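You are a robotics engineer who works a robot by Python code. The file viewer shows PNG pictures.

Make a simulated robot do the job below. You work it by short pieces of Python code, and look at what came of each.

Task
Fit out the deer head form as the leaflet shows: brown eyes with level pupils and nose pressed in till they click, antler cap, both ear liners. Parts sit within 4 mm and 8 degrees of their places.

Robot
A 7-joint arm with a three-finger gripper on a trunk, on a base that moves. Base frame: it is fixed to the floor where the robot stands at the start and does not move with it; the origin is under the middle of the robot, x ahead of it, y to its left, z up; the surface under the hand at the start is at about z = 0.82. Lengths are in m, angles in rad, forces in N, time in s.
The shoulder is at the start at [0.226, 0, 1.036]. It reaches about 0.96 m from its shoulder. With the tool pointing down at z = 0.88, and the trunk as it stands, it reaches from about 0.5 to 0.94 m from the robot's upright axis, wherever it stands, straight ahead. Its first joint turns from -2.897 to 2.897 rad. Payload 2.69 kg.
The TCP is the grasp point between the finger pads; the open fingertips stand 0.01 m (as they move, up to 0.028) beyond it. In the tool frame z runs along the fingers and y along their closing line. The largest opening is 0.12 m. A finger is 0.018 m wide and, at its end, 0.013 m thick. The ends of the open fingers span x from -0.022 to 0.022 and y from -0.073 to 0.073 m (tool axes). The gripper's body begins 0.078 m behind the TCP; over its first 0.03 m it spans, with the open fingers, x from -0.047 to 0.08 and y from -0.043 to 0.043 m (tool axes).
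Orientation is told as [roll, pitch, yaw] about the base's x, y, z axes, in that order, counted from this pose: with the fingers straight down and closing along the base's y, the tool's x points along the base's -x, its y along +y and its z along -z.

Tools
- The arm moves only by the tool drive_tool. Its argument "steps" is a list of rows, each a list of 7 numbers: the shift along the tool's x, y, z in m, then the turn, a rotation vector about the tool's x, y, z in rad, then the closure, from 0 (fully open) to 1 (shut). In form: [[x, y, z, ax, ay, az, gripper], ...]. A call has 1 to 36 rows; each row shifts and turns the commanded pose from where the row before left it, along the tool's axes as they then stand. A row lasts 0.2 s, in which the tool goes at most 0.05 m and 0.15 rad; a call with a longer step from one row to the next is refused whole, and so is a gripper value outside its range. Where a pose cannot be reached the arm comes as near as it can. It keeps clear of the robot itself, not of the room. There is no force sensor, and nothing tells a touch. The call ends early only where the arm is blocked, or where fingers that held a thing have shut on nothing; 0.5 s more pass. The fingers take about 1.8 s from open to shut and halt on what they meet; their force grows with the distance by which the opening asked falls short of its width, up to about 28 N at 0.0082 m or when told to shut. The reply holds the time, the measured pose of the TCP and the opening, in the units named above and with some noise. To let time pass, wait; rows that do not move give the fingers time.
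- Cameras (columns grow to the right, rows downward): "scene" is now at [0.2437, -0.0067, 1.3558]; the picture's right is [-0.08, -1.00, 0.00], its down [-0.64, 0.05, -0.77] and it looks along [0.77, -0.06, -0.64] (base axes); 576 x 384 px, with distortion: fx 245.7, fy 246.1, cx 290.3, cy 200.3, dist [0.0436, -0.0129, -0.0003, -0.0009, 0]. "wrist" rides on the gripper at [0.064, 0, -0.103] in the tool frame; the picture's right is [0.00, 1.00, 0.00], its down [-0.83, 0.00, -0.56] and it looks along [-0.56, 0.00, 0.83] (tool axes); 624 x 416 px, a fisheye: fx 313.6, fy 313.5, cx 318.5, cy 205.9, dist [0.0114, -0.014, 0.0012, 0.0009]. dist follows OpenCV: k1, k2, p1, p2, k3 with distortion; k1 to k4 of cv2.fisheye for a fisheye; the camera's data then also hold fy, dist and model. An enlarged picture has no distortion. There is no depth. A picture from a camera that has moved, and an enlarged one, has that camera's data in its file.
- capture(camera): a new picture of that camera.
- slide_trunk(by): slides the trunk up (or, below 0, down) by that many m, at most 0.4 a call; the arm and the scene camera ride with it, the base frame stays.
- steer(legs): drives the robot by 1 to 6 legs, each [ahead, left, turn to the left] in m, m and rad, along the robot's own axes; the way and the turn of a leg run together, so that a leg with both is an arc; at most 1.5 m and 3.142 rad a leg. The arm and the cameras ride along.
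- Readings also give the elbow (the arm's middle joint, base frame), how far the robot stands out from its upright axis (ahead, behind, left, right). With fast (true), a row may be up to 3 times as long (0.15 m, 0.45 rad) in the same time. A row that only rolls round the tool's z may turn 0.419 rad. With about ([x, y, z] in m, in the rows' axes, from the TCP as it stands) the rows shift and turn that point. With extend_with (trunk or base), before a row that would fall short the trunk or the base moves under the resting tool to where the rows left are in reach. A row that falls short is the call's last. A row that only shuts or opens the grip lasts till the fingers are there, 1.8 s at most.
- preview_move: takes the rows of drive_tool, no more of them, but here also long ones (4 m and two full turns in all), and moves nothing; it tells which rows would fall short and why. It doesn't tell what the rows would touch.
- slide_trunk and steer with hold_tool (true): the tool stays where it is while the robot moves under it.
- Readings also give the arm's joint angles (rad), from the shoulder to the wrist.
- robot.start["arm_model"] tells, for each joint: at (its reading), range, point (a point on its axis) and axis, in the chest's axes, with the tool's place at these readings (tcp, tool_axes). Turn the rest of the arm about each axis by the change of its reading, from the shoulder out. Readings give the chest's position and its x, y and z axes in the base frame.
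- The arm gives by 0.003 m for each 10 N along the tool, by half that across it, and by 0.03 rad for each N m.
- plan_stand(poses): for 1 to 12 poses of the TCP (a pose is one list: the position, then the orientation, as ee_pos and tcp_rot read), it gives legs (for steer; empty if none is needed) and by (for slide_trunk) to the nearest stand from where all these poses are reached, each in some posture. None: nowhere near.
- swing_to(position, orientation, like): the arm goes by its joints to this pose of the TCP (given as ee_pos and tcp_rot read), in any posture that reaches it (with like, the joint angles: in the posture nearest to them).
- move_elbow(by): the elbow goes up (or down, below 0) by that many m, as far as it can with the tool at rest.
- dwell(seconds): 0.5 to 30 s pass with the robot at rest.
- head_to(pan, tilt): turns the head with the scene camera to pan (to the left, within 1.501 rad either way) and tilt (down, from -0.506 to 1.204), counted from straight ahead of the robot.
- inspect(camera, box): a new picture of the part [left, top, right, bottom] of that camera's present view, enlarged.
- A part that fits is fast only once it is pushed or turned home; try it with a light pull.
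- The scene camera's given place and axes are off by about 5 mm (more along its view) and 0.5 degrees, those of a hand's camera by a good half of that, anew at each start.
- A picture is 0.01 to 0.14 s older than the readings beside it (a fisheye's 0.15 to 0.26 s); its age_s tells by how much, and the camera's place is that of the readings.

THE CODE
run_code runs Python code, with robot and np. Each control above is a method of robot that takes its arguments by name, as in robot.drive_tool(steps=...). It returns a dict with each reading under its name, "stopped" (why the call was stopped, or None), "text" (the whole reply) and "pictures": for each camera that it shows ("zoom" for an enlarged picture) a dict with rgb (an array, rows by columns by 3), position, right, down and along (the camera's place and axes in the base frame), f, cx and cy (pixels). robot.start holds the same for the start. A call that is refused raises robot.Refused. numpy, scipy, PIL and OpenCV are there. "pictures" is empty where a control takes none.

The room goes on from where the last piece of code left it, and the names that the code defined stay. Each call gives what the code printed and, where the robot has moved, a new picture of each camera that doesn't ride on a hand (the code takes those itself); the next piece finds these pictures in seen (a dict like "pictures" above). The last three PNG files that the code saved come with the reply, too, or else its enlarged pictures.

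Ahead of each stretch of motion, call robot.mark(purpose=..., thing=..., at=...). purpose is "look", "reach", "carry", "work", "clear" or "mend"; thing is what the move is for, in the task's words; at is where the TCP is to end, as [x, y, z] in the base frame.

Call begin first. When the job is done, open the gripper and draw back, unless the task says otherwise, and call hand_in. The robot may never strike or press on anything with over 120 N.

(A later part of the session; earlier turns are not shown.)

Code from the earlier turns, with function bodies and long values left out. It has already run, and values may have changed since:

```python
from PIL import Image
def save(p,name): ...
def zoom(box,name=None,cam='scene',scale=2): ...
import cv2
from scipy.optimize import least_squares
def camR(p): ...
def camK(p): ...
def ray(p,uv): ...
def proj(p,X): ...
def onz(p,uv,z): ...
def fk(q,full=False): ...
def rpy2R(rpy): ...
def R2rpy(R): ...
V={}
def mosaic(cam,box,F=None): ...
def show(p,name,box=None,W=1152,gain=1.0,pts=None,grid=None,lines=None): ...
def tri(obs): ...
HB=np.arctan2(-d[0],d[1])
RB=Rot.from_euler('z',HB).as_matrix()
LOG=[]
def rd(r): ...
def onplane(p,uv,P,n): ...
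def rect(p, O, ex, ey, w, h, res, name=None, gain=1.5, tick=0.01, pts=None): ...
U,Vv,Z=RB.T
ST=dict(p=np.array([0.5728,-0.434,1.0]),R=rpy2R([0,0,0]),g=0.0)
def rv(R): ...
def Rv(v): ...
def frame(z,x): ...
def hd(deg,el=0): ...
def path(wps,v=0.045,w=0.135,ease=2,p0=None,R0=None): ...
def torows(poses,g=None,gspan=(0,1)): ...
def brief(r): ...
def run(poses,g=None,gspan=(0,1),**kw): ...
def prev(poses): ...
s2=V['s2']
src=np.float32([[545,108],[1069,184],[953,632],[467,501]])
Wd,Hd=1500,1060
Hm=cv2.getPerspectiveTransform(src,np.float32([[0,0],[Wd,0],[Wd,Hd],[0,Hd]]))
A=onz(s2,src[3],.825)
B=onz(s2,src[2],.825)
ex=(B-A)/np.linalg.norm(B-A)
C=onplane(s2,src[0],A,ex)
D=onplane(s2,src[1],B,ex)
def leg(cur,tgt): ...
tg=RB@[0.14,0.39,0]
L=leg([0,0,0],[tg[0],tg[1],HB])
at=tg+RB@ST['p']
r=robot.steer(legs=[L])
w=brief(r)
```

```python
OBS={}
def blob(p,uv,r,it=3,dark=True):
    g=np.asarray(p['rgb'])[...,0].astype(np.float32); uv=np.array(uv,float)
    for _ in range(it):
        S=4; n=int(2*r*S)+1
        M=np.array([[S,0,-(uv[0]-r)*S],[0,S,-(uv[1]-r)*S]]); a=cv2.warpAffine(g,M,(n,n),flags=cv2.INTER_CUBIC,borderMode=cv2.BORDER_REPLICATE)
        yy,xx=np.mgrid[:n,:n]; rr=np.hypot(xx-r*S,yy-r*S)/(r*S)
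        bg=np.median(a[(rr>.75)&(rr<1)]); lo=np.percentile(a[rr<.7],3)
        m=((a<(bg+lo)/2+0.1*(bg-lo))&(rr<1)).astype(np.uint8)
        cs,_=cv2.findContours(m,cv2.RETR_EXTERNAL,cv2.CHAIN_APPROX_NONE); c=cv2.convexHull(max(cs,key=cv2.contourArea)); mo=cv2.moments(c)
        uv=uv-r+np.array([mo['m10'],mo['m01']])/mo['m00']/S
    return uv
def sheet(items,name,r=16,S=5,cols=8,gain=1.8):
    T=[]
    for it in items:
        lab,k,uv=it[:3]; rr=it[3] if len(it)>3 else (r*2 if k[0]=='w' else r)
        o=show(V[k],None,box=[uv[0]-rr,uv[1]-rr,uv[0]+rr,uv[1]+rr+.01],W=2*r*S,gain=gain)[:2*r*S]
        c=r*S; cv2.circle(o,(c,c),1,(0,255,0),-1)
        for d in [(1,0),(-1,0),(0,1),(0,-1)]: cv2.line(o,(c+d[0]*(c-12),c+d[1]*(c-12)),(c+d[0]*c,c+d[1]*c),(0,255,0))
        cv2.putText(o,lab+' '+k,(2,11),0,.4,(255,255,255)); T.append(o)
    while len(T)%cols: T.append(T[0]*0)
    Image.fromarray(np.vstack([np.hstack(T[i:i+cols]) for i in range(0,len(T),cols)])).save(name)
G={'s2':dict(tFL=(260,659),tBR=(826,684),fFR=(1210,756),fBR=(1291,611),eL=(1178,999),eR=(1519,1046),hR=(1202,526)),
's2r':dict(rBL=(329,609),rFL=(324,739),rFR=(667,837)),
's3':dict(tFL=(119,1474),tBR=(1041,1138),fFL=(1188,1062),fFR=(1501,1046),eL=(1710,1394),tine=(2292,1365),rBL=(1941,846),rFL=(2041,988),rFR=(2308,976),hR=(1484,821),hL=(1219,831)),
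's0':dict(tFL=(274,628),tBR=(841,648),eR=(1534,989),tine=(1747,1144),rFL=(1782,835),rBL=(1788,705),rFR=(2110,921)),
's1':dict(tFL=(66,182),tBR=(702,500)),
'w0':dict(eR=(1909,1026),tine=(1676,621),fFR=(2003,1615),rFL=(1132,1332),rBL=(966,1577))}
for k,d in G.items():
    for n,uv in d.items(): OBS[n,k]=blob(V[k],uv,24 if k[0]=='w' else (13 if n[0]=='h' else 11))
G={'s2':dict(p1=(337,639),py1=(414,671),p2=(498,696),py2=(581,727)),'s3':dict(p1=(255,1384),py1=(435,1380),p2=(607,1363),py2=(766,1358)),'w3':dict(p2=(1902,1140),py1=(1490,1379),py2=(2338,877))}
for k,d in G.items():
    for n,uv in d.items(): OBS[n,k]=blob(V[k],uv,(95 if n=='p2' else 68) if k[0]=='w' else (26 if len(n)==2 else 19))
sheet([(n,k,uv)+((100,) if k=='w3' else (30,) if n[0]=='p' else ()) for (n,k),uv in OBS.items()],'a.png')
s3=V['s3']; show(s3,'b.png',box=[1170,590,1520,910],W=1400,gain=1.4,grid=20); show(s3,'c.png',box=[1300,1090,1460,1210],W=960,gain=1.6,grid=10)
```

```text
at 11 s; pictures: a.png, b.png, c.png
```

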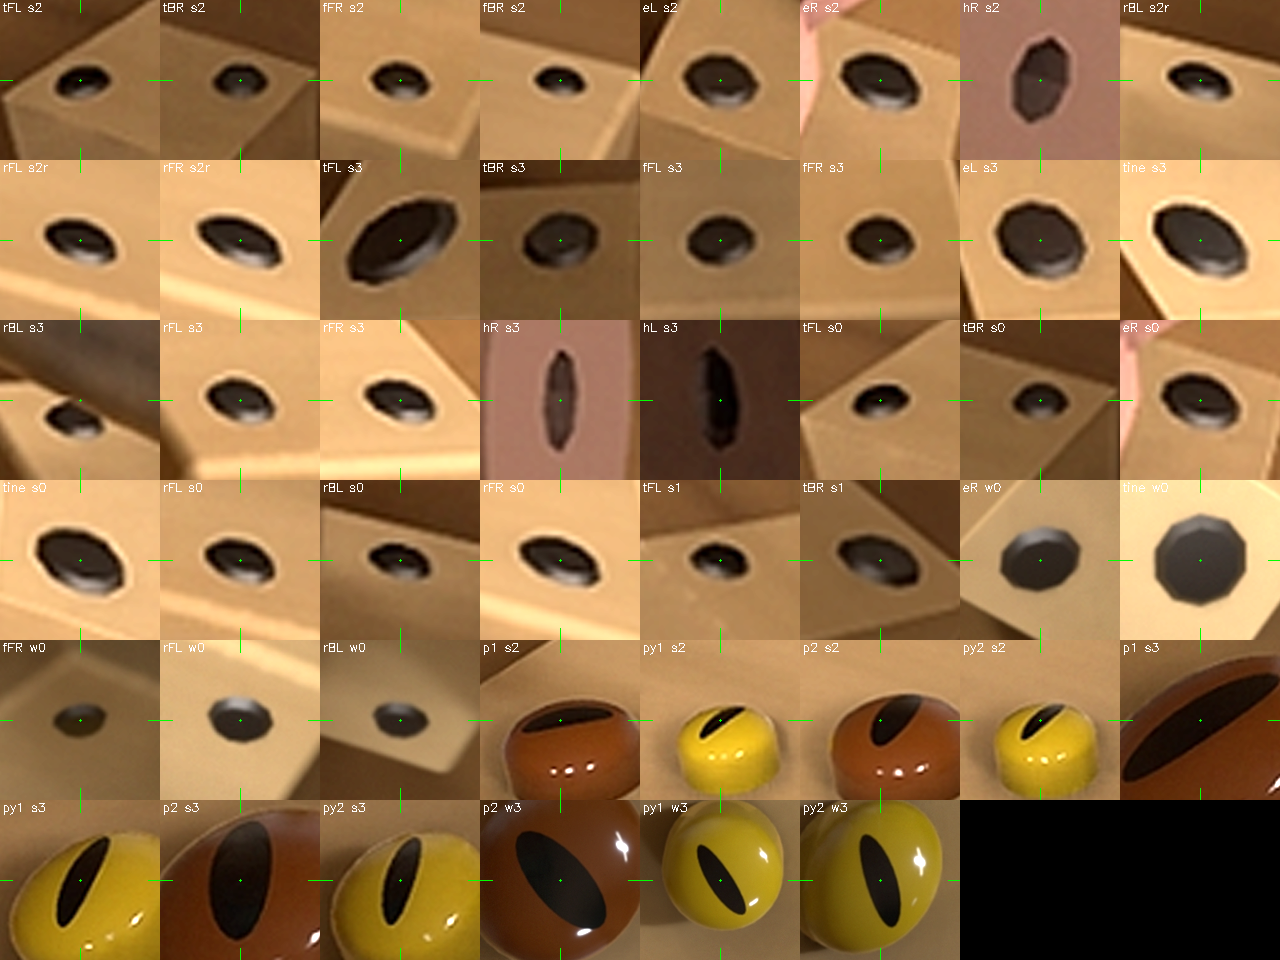

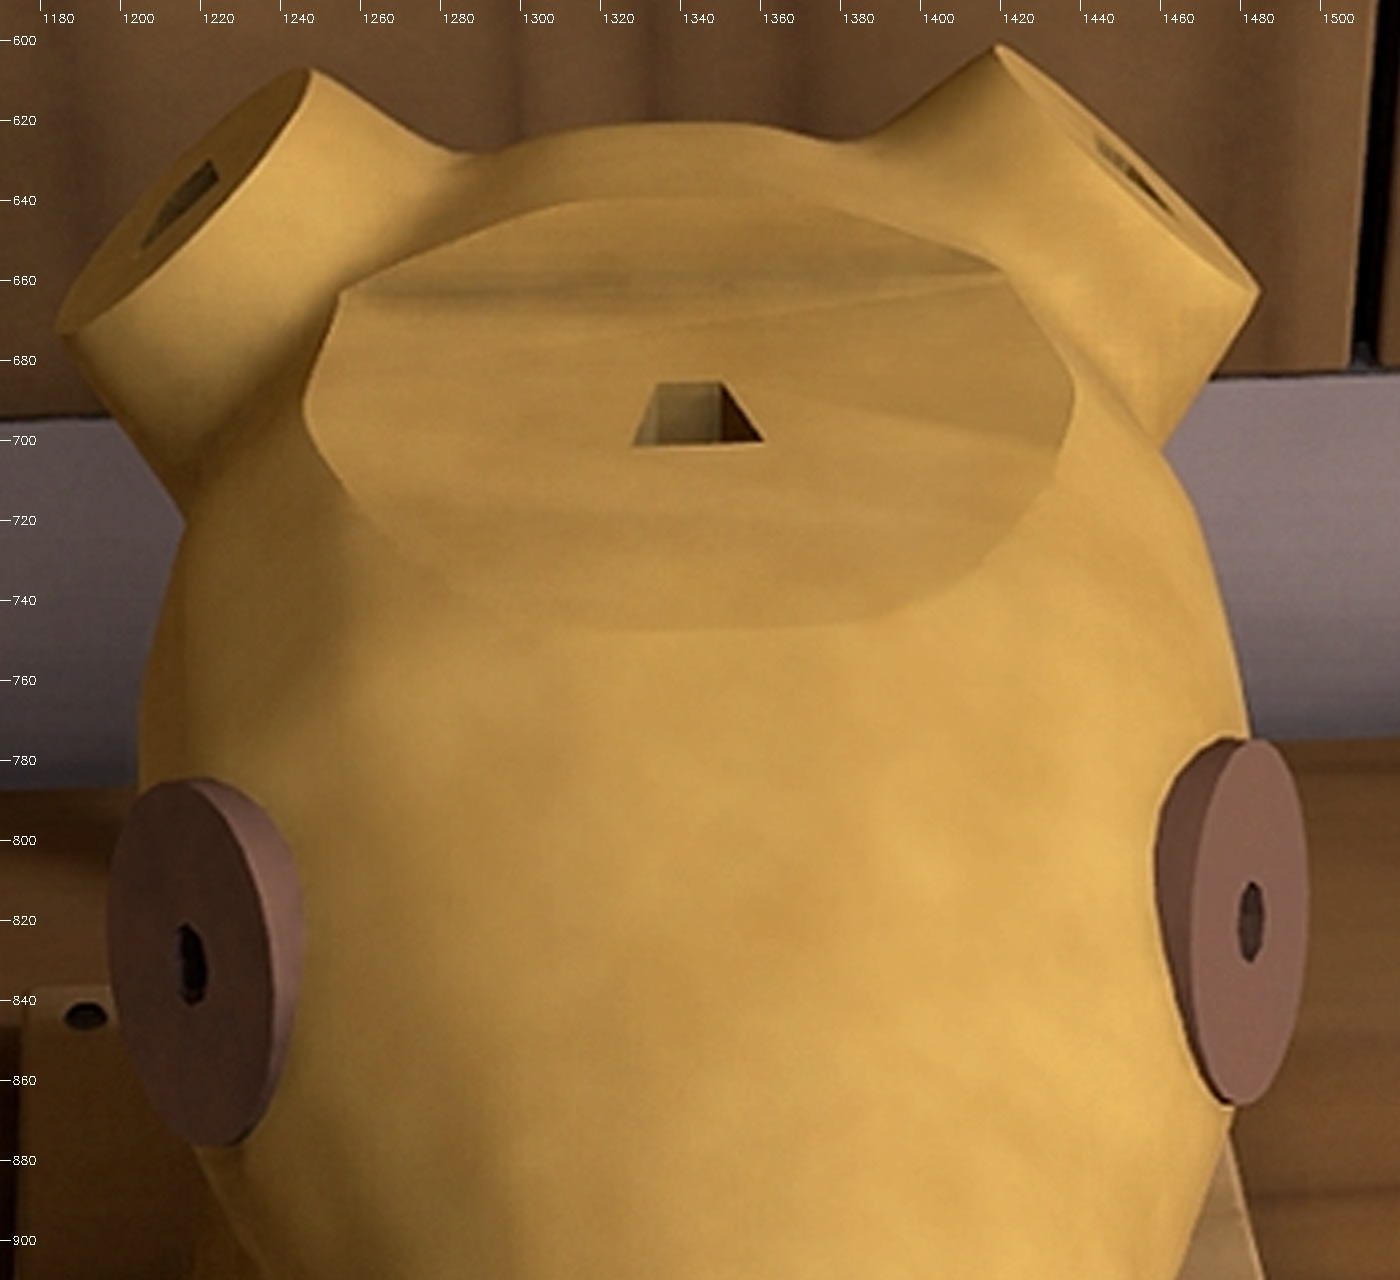

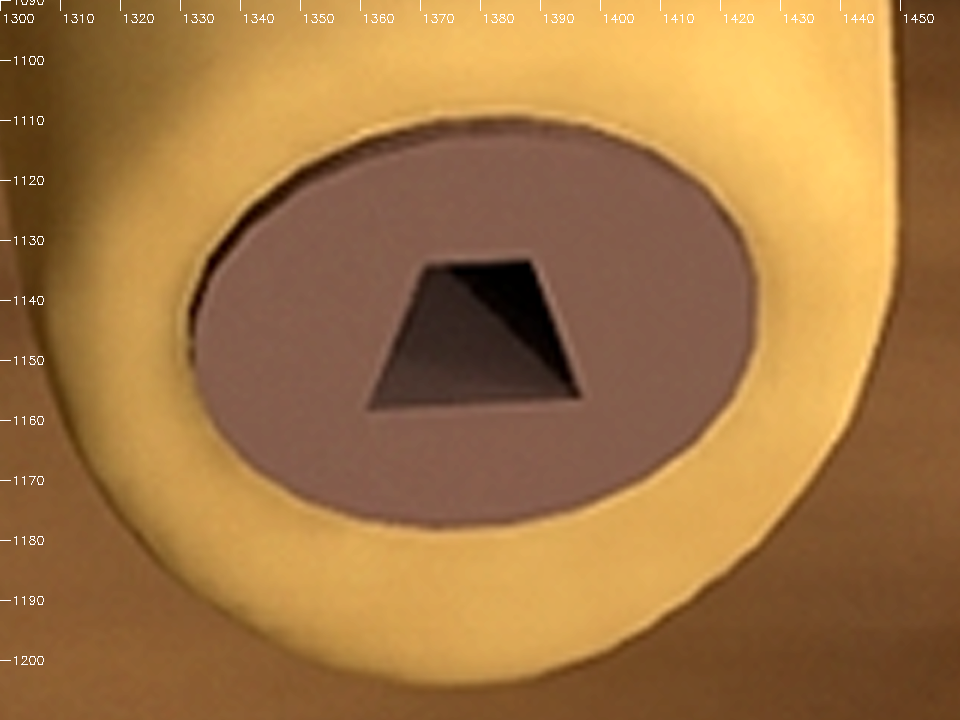

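```python
from scipy.ndimage import map_coordinates,gaussian_filter1d
def edges(p,P,N,rng=3,sig=1.0,sign=0,w=None):
    im=np.asarray(p['rgb']); P=np.array(P);N=np.array(N)
    st=0.25; ts=np.arange(-rng-3*sig,rng+3*sig+1e-6,st); Tn=np.c_[-N[:,1],N[:,0]]
    prof=0
    for dt in (-1,0,1):
        XY=P[:,None,:]+dt*sig*.7*Tn[:,None,:]+ts[None,:,None]*N[:,None,:]
        l,t=np.maximum(0,XY.reshape(-1,2).min(0).astype(int)-4); r_,b=XY.reshape(-1,2).max(0).astype(int)+5
        prof=prof+cv2.remap(im[t:b,l:r_].astype(np.float32),(XY[...,0]-l).astype(np.float32),(XY[...,1]-t).astype(np.float32),cv2.INTER_CUBIC,borderMode=cv2.BORDER_REPLICATE)/3
    g=gaussian_filter1d(prof,sig*0.7/st,axis=1,order=1)/st
    m=np.linalg.norm(g,axis=2) if sign==0 else sign*(g@(np.ones(3)/3**.5 if w is None else np.array(w,float)))
    ok=np.abs(ts)<=rng; i0=np.argmax(ok); i=np.argmax(m[:,ok],1)+i0; k=np.arange(len(P))
    a,b,c=m[k,i-1],m[k,i],m[k,i+1]; off=np.clip(0.5*(a-c)/np.minimum(a-2*b+c,-1e-6),-1,1); t=ts[i]+off*st
    return P+t[:,None]*N, np.where((b>=a)&(b>=c),b,0)
def fitline(p,a,b,rng=3,sig=1.,m=.15,**kw):
    a=np.array(a,float);b=np.array(b,float);d=(b-a)/np.linalg.norm(b-a); n=np.array([-d[1],d[0]]); s=np.linspace(m,1-m,20)
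    E,q=edges(p,a+s[:,None]*(b-a),np.tile(n,(20,1)),rng,sig,**kw); E=E[q>0] if (q>0).sum()>4 else E
    vx,vy,x,y=cv2.fitLine(E.astype(np.float32),cv2.DIST_HUBER,0.5,.001,.001).ravel(); return np.array([-vy,vx,vy*x-vx*y],float)
def quad(p,C,rng=2.5,sig=1.,it=2,**kw):
    C=np.array(C,float); n=len(C)
    for _ in range(it):
        L=[fitline(p,C[i],C[(i+1)%n],rng,sig,**kw) for i in range(n)]
        C=np.array([np.cross(L[i-1],L[i]) for i in range(n)]); C=C[:,:2]/C[:,2:]
    return C
def corner(p,c,a,b,rng=4,sig=1.):
    x=np.cross(fitline(p,c,a,rng,sig),fitline(p,c,b,rng,sig)); return x[:2]/x[2]
Q={('n','s3'):[(1370.7,1134.3),(1388.7,1133.3),(1397,1156.4),(1361.2,1158.3)],('c','s3'):[(1334,685.7),(1350.4,685.3),(1361.2,700.4),(1327.8,701.5)],
('n','s2'):[(982.4,693.6),(994.4,696.7),(999.8,720.7),(974.9,714.9)],('c','s2'):[(1133.6,396.7),(1146.4,398.9),(1145.1,409.6),(1119.3,404.2)]}
for (n,k),C in Q.items():
    C2=quad(V[k],C,1.5); print(n,k,(C2-C).round(1).tolist())
    for i in range(4): OBS[n+str(i),k]=C2[i]
OBS['rBL','s3']=OBS['rBL','s3']+[-1.2,4.0]
for n in ['p1','py1','p2','py2']: OBS.pop((n,'s2'))
w3=V['w3']
OBS['tcBL','w3']=corner(w3,(243,970),(500,746),(500,1258),8,2); OBS['tcFR','w3']=corner(w3,(3173,629),(3140,300),(2900,783),8,2)
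OBS['tcBL','s3']=corner(s3,(302,1166),(380,1162),(240,1253),4); OBS['tcBL','s2']=corner(s2,(415,555),(500,577),(340,601),4)
OBS['tcFR','s3']=corner(s3,(1034,1434),(900,1442),(1046,1305),3); OBS['tcFR','s2']=corner(s2,(709,828),(600,788),(775,755),3)
VID={'s2r':'s2','s2h':'s2'}
CAL={}; LM={}; DV={}
def corr(k,cal=None,dv=None):
    p=V[k]; cal=CAL if cal is None else cal; dv=DV if dv is None else dv
    R=p.get('R0'); 
    if R is None: R=p['R0']=camR(p)
    o=np.array(p.get('o0',p['position'])); c=cal.get(p['cam'],np.zeros(6)); d=dv.get(VID.get(k,k),np.zeros(6))
    Rd=cv2.Rodrigues(d[3:])[0]
    piv=o+R@RC.T@(-CP) if p['cam']=='wrist' else o
    o=piv+Rd@(o+R@c[:3]-piv)+d[:3]; R=Rd@R@cv2.Rodrigues(c[3:])[0]
    return o,R
CP=np.array([0.064,0,-0.103]); RC=Rv([-0.4625,-0.4610,1.5172])
def C_(k):
    o,R=corr(k); q=dict(V[k]); q.update(position=o,right=R[:,0],down=R[:,1],along=R[:,2]); return q
def ba(verbose=True):
    names=sorted({n for n,k in OBS}); names=[n for n in names if len({VID.get(k,k) for m,k in OBS if m==n})>1]
    vs=sorted({VID.get(k,k) for n,k in OBS if n in names}); ks=sorted({k for n,k in OBS if n in names})
    for n in names:
        if n not in LM: LM[n]=tri([(C_(k),uv) for (m,k),uv in OBS.items() if m==n])[0]
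    x0=np.r_[CAL.get('scene',np.zeros(6)),CAL.get('wrist',np.zeros(6)),np.concatenate([DV.get(k,np.zeros(6)) for k in vs]),np.concatenate([LM[n] for n in names])]
    ob={k:([names.index(n) for (n,kk) in OBS if kk==k and n in names],np.array([uv for (n,kk),uv in OBS.items() if kk==k and n in names])) for k in ks}
    sg={k:np.array([(0.5 if k[0]=='s' else 1.2)*(3 if names[i][0]=='p' or names[i][:2]=='tc' else 1) for i in ob[k][0]]) for k in ks}
    def un(x): return dict(scene=x[:6],wrist=x[6:12]),{k:x[12+6*i:18+6*i] for i,k in enumerate(vs)},x[12+6*len(vs):].reshape(-1,3)
    def res(x,det=False):
        cal,dv,X=un(x); out=[cal['scene']/[.004,.004,.006,.006,.006,.006],cal['wrist']/[.002,.002,.003,.004,.004,.004]]; D={}
        for k in vs: out.append(dv[k]/V[k].get('sig',[.0005,.0005,.0005,.0007,.0007,.001] if k[0]=='s' else [.0008,.0008,.0008,.003,.003,.003]))
        for k in ks:
            o,R=corr(k,cal,dv); Xc=(X[ob[k][0]]-o)@R; e=Xc[:,:2]/Xc[:,2:]*V[k]['f']+[V[k]['cx'],V[k]['cy']]-ob[k][1]; D[k]=e; out.append((e/sg[k][:,None]).ravel())
        return D if det else np.concatenate(out)
    s=least_squares(res,x0,x_scale=1e-3,loss='soft_l1',f_scale=2.5); cal,dv,X=un(s.x); CAL.update(cal);DV.update(dv);LM.update(dict(zip(names,X)))
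    sd=np.sqrt(np.diag(np.linalg.inv(s.jac.T@s.jac)))
    if verbose:
        print('cost',s.cost,len(s.fun)-len(s.x)); print('scene',cal['scene']*1e3,sd[:6]*1e3); print('wrist',cal['wrist']*1e3,sd[6:12]*1e3)
        for k in vs: print(k,dv[k]*1e3)
        for k,e in res(s.x,True).items(): print(k,' '.join('%s:%.1f'%(names[i],np.linalg.norm(a)) for i,a in zip(ob[k][0],e)))
    return names
for n in ba(): print(n,RB.T@LM[n])
sheet([(n,k,uv) for (n,k),uv in OBS.items() if n[:2]=='tc' or n[0] in 'nc'],'a.png')
```

```text
n s3 [[0.1, -0.3], [-0.3, 0.1], [-0.1, -0.0], [-0.3, -0.0]]
c s3 [[0.4, -0.1], [-0.2, -0.0], [-0.2, 0.0], [-0.5, 0.2]]
n s2 [[0.1, -0.2], [0.3, 0.6], [-0.3, -0.2], [-1.0, -1.8]]
c s2 [[-0.1, 0.2], [-0.4, 0.4], [-0.5, 0.3], [-0.9, 0.2]]
cost 15.723565896880743 51
scene [ 0.8586  0.682   0.8989 -0.3236  5.8378  0.3624] [1.2592 1.9917 1.8095 1.2432 1.9974 1.6671]
wrist [ 1.1843  0.8885  1.6738  1.5198  7.1662 -0.7147] [1.3286 1.4662 2.1056 2.8194 3.0748 2.6553]
s0 [-0.1137  0.0038  0.0633  0.1687 -0.0296 -0.1055]
s1 [-0.1084  0.0079  0.0412 -0.0047  0.0402  0.1753]
s2 [ 0.0319  0.2149  0.0201 -0.0776 -0.028  -0.2072]
s3 [-0.0329 -0.3598 -0.1169 -0.1051  0.0994 -0.0107]
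w0 [ 0.3394  0.3734 -0.3045 -0.7231 -0.3586 -0.0499]
w3 [ 0.2359 -0.054   0.2832 -2.8224  2.0156  2.1366]
s0 tFL:0.2 tBR:0.1 eR:0.1 tine:0.2 rFL:0.0 rBL:0.0 rFR:0.1
s1 tFL:0.2 tBR:0.1
s2 tFL:0.3 tBR:0.1 fFR:0.1 eL:0.2 eR:0.1 hR:0.1 n0:0.1 n1:0.0 n2:0.1 n3:0.0 c0:0.1 c1:0.0 c2:0.1 c3:0.0 tcBL:0.2 tcFR:1.4
s2r rBL:0.2 rFL:0.1 rFR:0.1
s3 tFL:0.1 tBR:0.1 fFR:0.1 eL:0.1 tine:0.0 rBL:0.1 rFL:0.2 rFR:0.2 hR:0.1 py1:0.3 p2:1.5 py2:3.7 n0:0.1 n1:0.0 n2:0.1 n3:0.0 c0:0.1 c1:0.0 c2:0.1 c3:0.0 tcBL:1.3 tcFR:3.5
w0 eR:0.8 tine:0.7 fFR:0.2 rFL:0.4 rBL:0.4
w3 p2:3.1 py1:0.8 py2:5.5 tcBL:2.9 tcFR:6.3
c0 [0.9591 0.3569 1.0356]
c1 [0.9594 0.3499 1.0356]
c2 [0.9462 0.346  1.0353]
c3 [0.9457 0.3607 1.0354]
eL [0.7165 0.2223 0.8535]
eR [0.7652 0.0773 0.8535]
fFR [0.9331 0.2733 0.8379]
hR [0.9079 0.2952 0.9962]
n0 [0.7654 0.3531 0.9551]
n1 [0.7653 0.3466 0.9551]
n2 [0.7654 0.3431 0.9424]
n3 [0.7652 0.3567 0.9423]
p2 [0.7409 0.6485 0.8688]
py1 [0.7396 0.7138 0.867 ]
py2 [0.7421 0.5877 0.8675]
rBL [ 1.089  -0.0186  0.8414]
rFL [ 0.9593 -0.021   0.8413]
rFR [ 0.9621 -0.171   0.8411]
tBR [0.8663 0.4985 0.8545]
tFL [0.7135 0.8191 0.8563]
tcBL [0.868  0.8318 0.8538]
tcFR [0.714  0.4839 0.853 ]
tine [ 0.7212 -0.0176  0.8471]
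at 11 s; pictures: a.png
```

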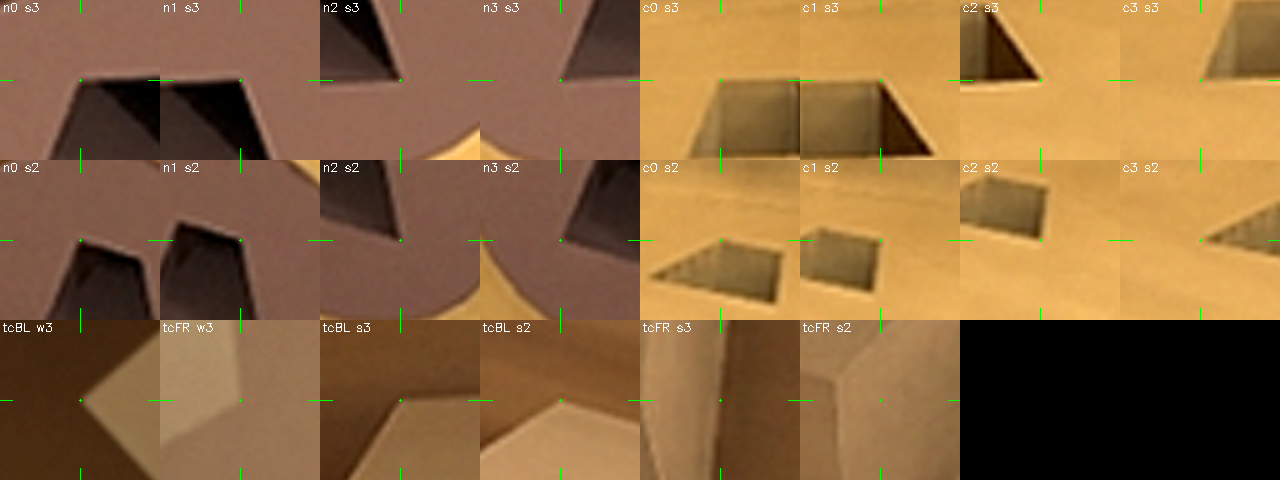

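```python
for k in ['s2','s3','w3']: OBS.pop(('tcFR',k))
OBS['tcFR','w3']=corner(w3,(3173,629),(3140,300),(2900,783),8,2)
OBS['fBL','s3']=blob(s3,(1191,844),8)
LEVEL=[('tFL','tBR'),('eL','eR'),('rBL','rFL'),('rFL','rFR'),('fFL','fFR'),('fBR','fFR'),('fBL','fFL')]
import inspect as _i
def ba(verbose=True):
    names=sorted({n for n,k in OBS}); names=[n for n in names if len({VID.get(k,k) for m,k in OBS if m==n})>1]
    vs=sorted({VID.get(k,k) for n,k in OBS if n in names}); ks=sorted({k for n,k in OBS if n in names})
    for n in names:
        if n not in LM: LM[n]=tri([(C_(k),uv) for (m,k),uv in OBS.items() if m==n])[0]
    x0=np.r_[CAL.get('scene',np.zeros(6)),CAL.get('wrist',np.zeros(6)),np.concatenate([DV.get(k,np.zeros(6)) for k in vs]),np.concatenate([LM[n] for n in names])]
    ob={k:([names.index(n) for (n,kk) in OBS if kk==k and n in names],np.array([uv for (n,kk),uv in OBS.items() if kk==k and n in names])) for k in ks}
    sg={k:np.array([(0.3 if k[0]=='s' else 1.0)*(5 if names[i][0]=='p' or names[i][:2]=='tc' else 1) for i in ob[k][0]]) for k in ks}
    lv=np.array([(names.index(a),names.index(b)) for a,b in LEVEL if a in names and b in names])
    def un(x): return dict(scene=x[:6],wrist=x[6:12]),{k:x[12+6*i:18+6*i] for i,k in enumerate(vs)},x[12+6*len(vs):].reshape(-1,3)
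    def res(x,det=False):
        cal,dv,X=un(x); out=[cal['scene']/[.004,.004,.006,.006,.006,.006],cal['wrist']/[.002,.002,.003,.004,.004,.004],(X[lv[:,0],2]-X[lv[:,1],2])/.0002]; D={}
        for f in EXTRA: out.append(f(cal,dv,dict(zip(names,X))))
        for k in vs: out.append(dv[k]/V[k].get('sig',[.0003,.0003,.0003,.0004,.0004,.0005] if k[0]=='s' else [.0008,.0008,.0008,.003,.003,.003]))
        for k in ks:
            o,R=corr(k,cal,dv); Xc=(X[ob[k][0]]-o)@R; e=Xc[:,:2]/Xc[:,2:]*V[k]['f']+[V[k]['cx'],V[k]['cy']]-ob[k][1]; D[k]=e; out.append((e/sg[k][:,None]).ravel())
        return D if det else np.concatenate(out)
    s=least_squares(res,x0,x_scale=1e-3,loss='soft_l1',f_scale=2.5); cal,dv,X=un(s.x); CAL.update(cal);DV.update(dv);LM.update(dict(zip(names,X)))
    sd=np.sqrt(np.diag(np.linalg.inv(s.jac.T@s.jac)))
    if verbose:
        print('cost',s.cost,len(s.fun)-len(s.x)); print('scene',cal['scene']*1e3,sd[:6]*1e3); print('wrist',cal['wrist']*1e3,sd[6:12]*1e3)
        for k,e in res(s.x,True).items():
            if verbose is True or k in verbose: print(k,(dv[VID.get(k,k)]*1e3).round(1),' '.join('%s:%.1f'%(names[i],np.linalg.norm(a)) for i,a in zip(ob[k][0],e)))
    return names
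EXTRA=[]
for n in ba(): print(n,RB.T@LM[n])
c2,c3,c2r=C_('s2'),C_('s3'),C_('s2r')
T={}
for n,a,b in [('aFL',(c2,(639,503)),(c3,(750,1023))),('aBL',(c2,(689,502)),(c3,(796,986))),('aFR',(c2,(754,530)),(c3,(946,1012))),('aBR',(c2,(790,528)),(c3,(960,978))),('earL',(c2,(1328,699)),(c3,(1834,1026))),('earR',(c2,(1551,759)),(c3,(2081,1016))),
 ('rk1',(c2r,(502,80)),(c3,(2078,346))),('rk2',(c2r,(323,141)),(c3,(1980,438))),('rk3',(c2r,(272,264)),(c3,(2012,582))),('rktip',(c2r,(360,566)),(c3,(2197,867))),('rk3base',(c2r,(168,448)),(c3,(1921,781))),('rk1base',(c2r,(316,400)),(c3,(1942,665))),('esR',(c2,(1264.5,390)),(c3,(1452,632))),('leafBR',(c2,(953,632)),(c3,(1120,993))),('leafTR',(c2,(1069,184)),(c3,(1087,429)))]:
    X,e=tri([a,b]); T[n]=X; print(n,RB.T@X,e[0].round(4))
show(s2,'a.png',box=[1225,345,1305,435],W=800,gain=1.3,grid=10); show(s3,'b.png',box=[1175,595,1265,685],W=900,gain=1.9,grid=10)
```

```text
cost 7.525946930173588 52
scene [-0.7889 -0.6655  0.8251 -1.0204  7.3676  0.3584] [0.9411 1.8699 1.6347 0.6745 1.4933 1.2318]
wrist [ 2.5475  0.8289  2.808  -0.6624  1.8346  0.5964] [1.1002 1.3933 1.9749 2.6806 2.6752 2.5168]
s0 [-0.1 -0.   0.1  0.1 -0.  -0.1] tFL:0.1 tBR:0.1 eR:0.1 tine:0.1 rFL:0.1 rBL:0.1 rFR:0.1
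s1 [-0.  -0.  -0.1 -0.1  0.2  0.1] tFL:0.2 tBR:0.1
s2 [ 0.1  0.   0.  -0.  -0.1 -0.1] tFL:0.4 tBR:0.2 fFR:0.0 eL:0.2 eR:0.1 hR:0.2 n0:0.1 n1:0.0 n2:0.1 n3:0.1 c0:0.2 c1:0.0 c2:0.1 c3:0.0 tcBL:0.8
s2r [ 0.1  0.   0.  -0.  -0.1 -0.1] rBL:0.2 rFL:0.1 rFR:0.1
s3 [ 0.  -0.  -0.  -0.1  0.   0. ] tFL:0.2 tBR:0.2 fFR:0.0 eL:0.1 tine:0.0 rBL:0.2 rFL:0.2 rFR:0.1 hR:0.2 py1:0.0 p2:0.1 py2:0.3 n0:0.0 n1:0.0 n2:0.1 n3:0.1 c0:0.2 c1:0.0 c2:0.1 c3:0.0 tcBL:0.3
w0 [ 0.2  0.4  0.1  0.2 -0.2  1.1] eR:0.2 tine:0.3 fFR:0.1 rFL:0.2 rBL:0.0
w3 [ 0.  -0.  -0.1 -0.2  0.3 -1.2] p2:0.3 py1:0.1 py2:1.1 tcBL:2.0
c0 [0.9609 0.3579 1.0358]
c1 [0.9611 0.3508 1.0357]
c2 [0.9479 0.3469 1.0355]
c3 [0.9475 0.3616 1.0355]
eL [0.7174 0.223  0.8536]
eR [0.7661 0.0777 0.8536]
fFR [0.9349 0.2739 0.8375]
hR [0.9095 0.296  0.9964]
n0 [0.7667 0.3542 0.9551]
n1 [0.7667 0.3476 0.9551]
n2 [0.7668 0.3441 0.9423]
n3 [0.7666 0.3578 0.9423]
p2 [0.7405 0.6493 0.8709]
py1 [0.7395 0.7141 0.869 ]
py2 [0.7414 0.5894 0.8694]
rBL [ 1.0904 -0.0187  0.8416]
rFL [ 0.9602 -0.021   0.8416]
rFR [ 0.9628 -0.1712  0.8416]
tBR [0.8678 0.4995 0.8543]
tFL [0.7161 0.8224 0.8544]
tcBL [0.8674 0.831  0.8555]
tine [ 0.7217 -0.0172  0.8476]
aFL [0.8125 0.5879 0.9796] 0.0008
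aBL [0.8548 0.5842 0.962 ] 0.0
aFR [0.8151 0.5143 0.9802] 0.0
aBR [0.8602 0.5188 0.9592] 0.0004
earL [0.7544 0.1946 1.0131] 0.0
earR [0.7537 0.1073 1.0144] 0.0001
rk1 [1.0382 0.0204 1.1561] 0.0004
rk2 [0.9833 0.0821 1.1349] 0.0001
rk3 [0.916  0.0873 1.101 ] 0.0001
rktip [0.8378 0.0205 1.0136] 0.0
rk3base [0.9186 0.1    1.0047] 0.0003
rk1base [1.0499 0.0358 0.9871] 0.0016
esR [1.0132 0.2994 1.0333] 0.0005
leafBR [0.9972 0.473  0.8291] 0.0008
leafTR [1.1492 0.4773 1.0862] 0.0006
at 11 s; pictures: a.png, b.png
```

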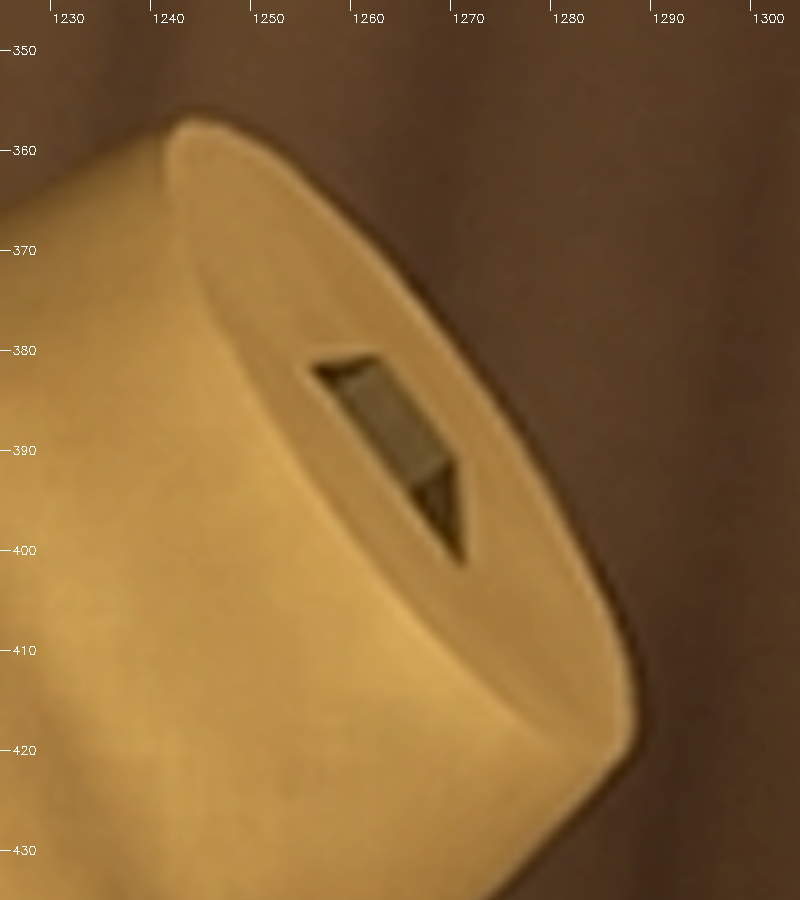

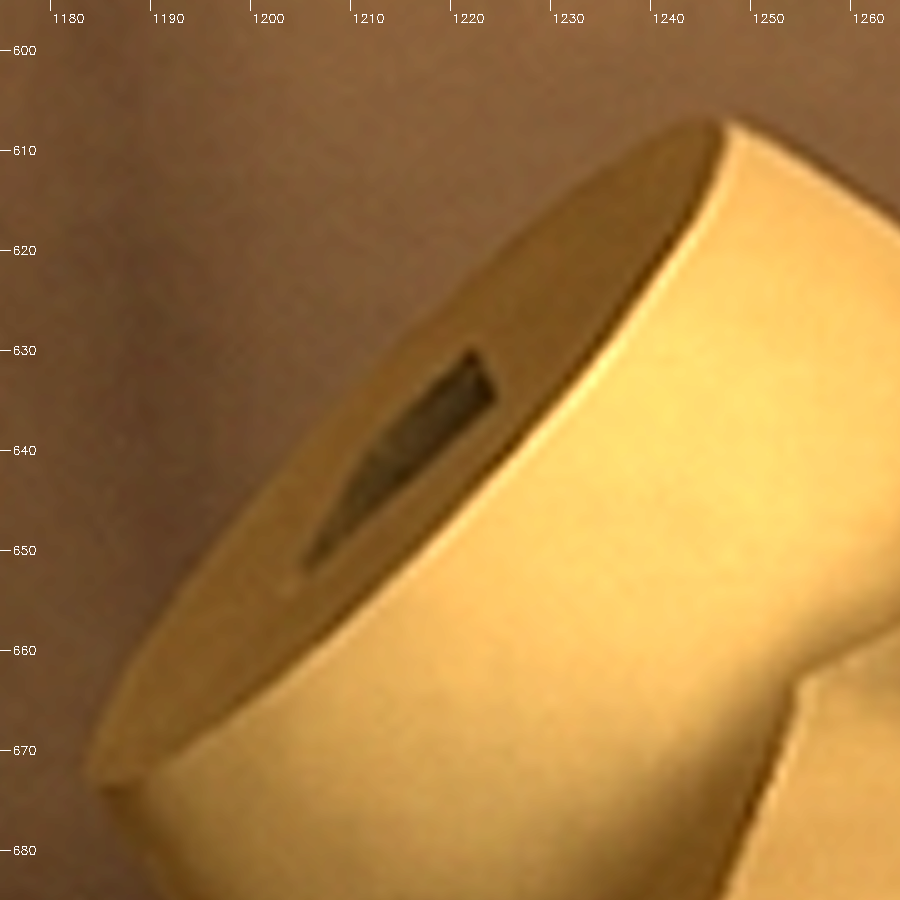

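```python
def formframe():
    n=np.mean([LM['n%d'%i] for i in range(4)],0); c=np.mean([LM['c%d'%i] for i in range(4)],0)
    a=np.arctan2(*(c-n)[1::-1]); return np.array([c[0],c[1],0]),Rv([0,0,a])
FO,FR=formframe(); print('form heading rel bench',np.degrees(rv(FR)[2]-HB))
for n in ['hR','fFR','n0','n1','n2','n3','c0','c1','c2','c3']: print(n,FR.T@(LM[n]-FO))
def circ(c,n,r,N=72,x=(0,0,1.)):
    F=frame(n,x); a=np.linspace(0,2*np.pi,N+1); return c+r*(np.outer(np.cos(a),F[:,0])+np.outer(np.sin(a),F[:,1]))
def seg(a,b,N=10,m=.12): return np.array(a)+np.linspace(m,1-m,N)[:,None]*(np.array(b)-np.array(a))
def pj(p,X):
    Xc=(np.asarray(X)-p['position'])@np.array([p['right'],p['down'],p['along']]).T; return Xc[...,:2]/Xc[...,2:]*p['f']+[p['cx'],p['cy']]
def fitcurves(fn,x0,rngs=(5,3,2,1.5),sig=1.,qmin=2.,prior=None,xs=None,verbose=True,fs=.5):
    x=np.array(x0,float)
    for rng in rngs:
        data=[]
        for it in fn(x):
            p,X=it[:2]; kw=it[2] if len(it)>2 else {}
            P=pj(p,X); t=np.gradient(P,axis=0); t/=np.linalg.norm(t,axis=1)[:,None]+1e-9; N=np.c_[t[:,1],-t[:,0]]
            m=2 if p['cam']=='wrist' else 1
            E,q=edges(p,P,N,rng*m,sig*m,**{k:v for k,v in kw.items() if k!='mask'}); ok=q>qmin/m
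            if 'mask' in kw: ok&=kw['mask'](P)
            data.append((E,N/m,ok))
        def res(x):
            r=[((pj(it[0],it[1])-E)*N).sum(1)[ok] for it,(E,N,ok) in zip(fn(x),data)]
            return np.concatenate(r+([prior(x)] if prior else []))
        s=least_squares(res,x,loss='cauchy',f_scale=max(fs,rng/3),x_scale='jac' if xs is None else xs); x=s.x
    mad=1.48*np.median(np.abs(s.fun))
    if verbose: print('n',len(s.fun),'mad px',round(mad,2),'sd',np.sqrt(np.diag(np.linalg.pinv(s.jac.T@s.jac)))*mad)
    fitcurves.data=data
    return x
def seat(x,sgn): return FO+FR@(np.array(x[:3])*[1,sgn,1]/1000), FR@hd(sgn*x[3],x[4])
def fe(x): return [(p,circ(*seat(x,s),x[5]/1000)) for p,s in [(c2,-1),(c3,-1),(c3,1)]]
h=FR.T@(LM['hR']-FO)*1000
xe=fitcurves(fe,[h[0],-h[1],h[2],110,5,19]); print('eye',xe)
h=FR.T@(T['esR']-FO)*1000
xr=fitcurves(fe,[h[0],-h[1],h[2],72,45,21]); print('ear',xr)
show(s3,'a.png',box=[1170,590,1520,910],W=1200,gain=1.5,lines=[pj(c3,circ(*seat(x,s),x[5]/1000)) for x in (xe,xr) for s in(1,-1)]+[pj(c3,circ(*seat(xe,s),.0042)) for s in(1,-1)])
show(s2,'b.png',box=[970,320,1300,580],W=1200,gain=1.5,lines=[pj(c2,circ(*seat(x,s),x[5]/1000)) for x in (xe,xr) for s in(1,-1)]+[pj(c2,circ(*seat(xe,s),.0042)) for s in(1,-1)])
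```

```text
form heading rel bench 1.0330055918844825
hR [-0.0459 -0.0575  0.9964]
fFR [-0.0209 -0.08    0.8375]
n0 [-0.1876  0.0032  0.9551]
n1 [-0.1878 -0.0033  0.9551]
n2 [-0.1877 -0.0068  0.9423]
n3 [-0.1877  0.0069  0.9423]
c0 [0.0066 0.0034 1.0358]
c1 [ 0.0067 -0.0036  1.0357]
c2 [-0.0066 -0.0073  1.0355]
c3 [-0.0067  0.0075  1.0355]
n 210 mad px 0.28 sd [0.0793 0.0165 0.0508 0.0781 0.0847 0.0302]
eye [-46.1208  57.4882 996.2995 115.579   11.2253  19.9721]
n 212 mad px 0.1 sd [0.0498 0.0089 0.0245 0.0238 0.0175 0.0127]
ear [  57.8076   56.0636 1033.5914   76.5665   45.9026   21.3873]
at 11 s; pictures: a.png, b.png
```

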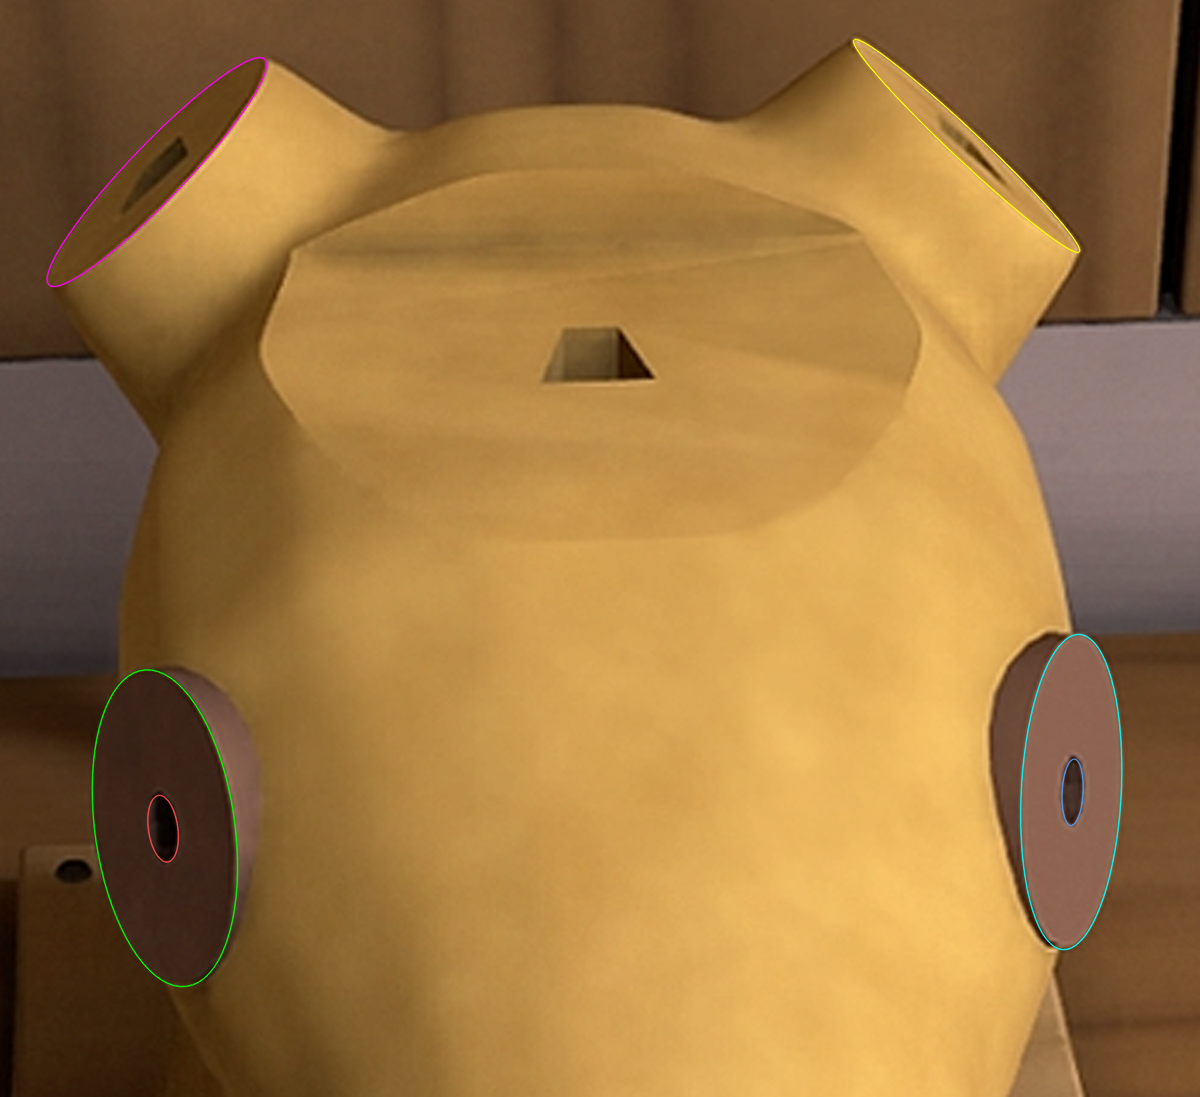

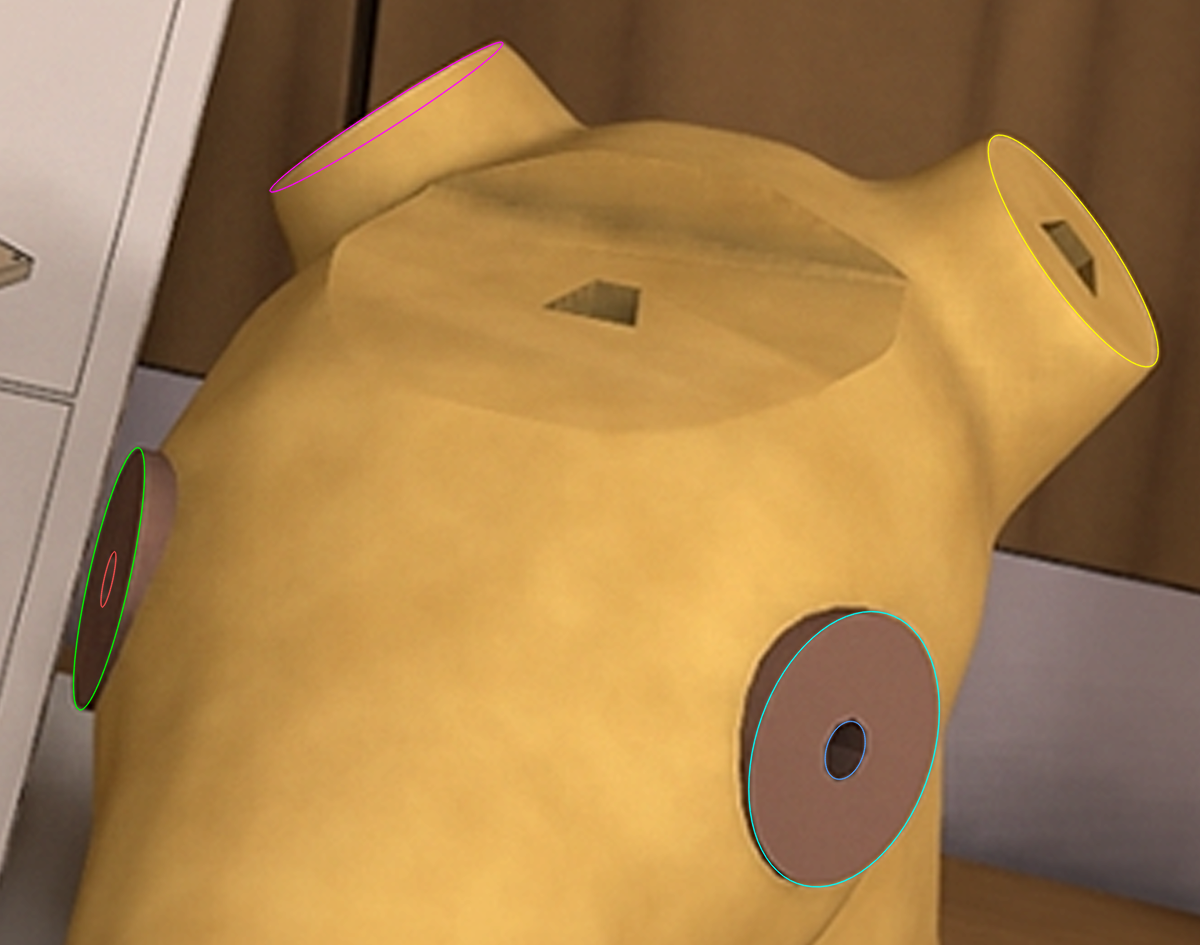

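```python
cw3=C_('w3')
E2=LM['p2'].copy(); E1=onz(c3,OBS['p1','s3'],E2[2]); print(RB.T@E1)
def side(p,X,w=.05,h=.04,res=.0001,**kw):
    d=X-p['position']; d/=np.linalg.norm(d); ex=np.cross(d,Z); ex/=np.linalg.norm(ex); ey=np.cross(d,ex); print('elev',np.degrees(np.arcsin(-d[2])))
    return rect(p,X,ex,ey,w,h,res,tick=.005,**kw)
B2=np.r_[E2[:2],.8537]; B1=np.r_[E1[:2],.8537]
Image.fromarray(np.vstack([np.hstack([side(c2,B2,gain=2.2),side(c3,B2,gain=2.2),side(C_('s0'),B2,gain=2.2)]),np.hstack([side(c2,B1,gain=2.2),side(c3,B1,gain=2.2),rect(cw3,E2-[0,0,.002],-Vv,-U,.05,.04,.0001,tick=.005,gain=2.2)])])).save('a.png')
show(s3,'b.png',box=[585,500,690,565],W=840,gain=1.8,grid=10)
# tool axes over the hand
L=LOG[-1]; pm=np.array(L['ee_pos']);Rm=rpy2R(L['tcp_rot'])
def boxl(x0,x1,y0,y1,z0,z1):
    return [np.array([[x0,y0,z],[x1,y0,z],[x1,y1,z],[x0,y1,z],[x0,y0,z]]) for z in(z0,z1)]+[np.array([[x,y,z0],[x,y,z1]]) for x in(x0,x1) for y in(y0,y1)]
LL=boxl(-.022,.022,.027,.04,-.0,.027)+boxl(-.047,.08,-.043,.043,-.108,-.078)+[circ(np.array([0,0,z]),[0,0,1],.045,x=(1,0,0)) for z in(-.15,-.2,-.235)]
show(s3,'c.png',box=[0,100,650,1200],W=650,gain=2,lines=[pj(c3,pm+l@Rm.T) for l in LL],pts=[pj(c3,pm+Rm@CP)],grid=50)
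```

```text
[0.7394 0.779  0.8709]
elev 34.23598026893203
elev 48.9510063924084
elev 33.97080919239995
elev 31.09854658433324
elev 43.796668116179994
at 11 s; pictures: a.png, b.png, c.png
```

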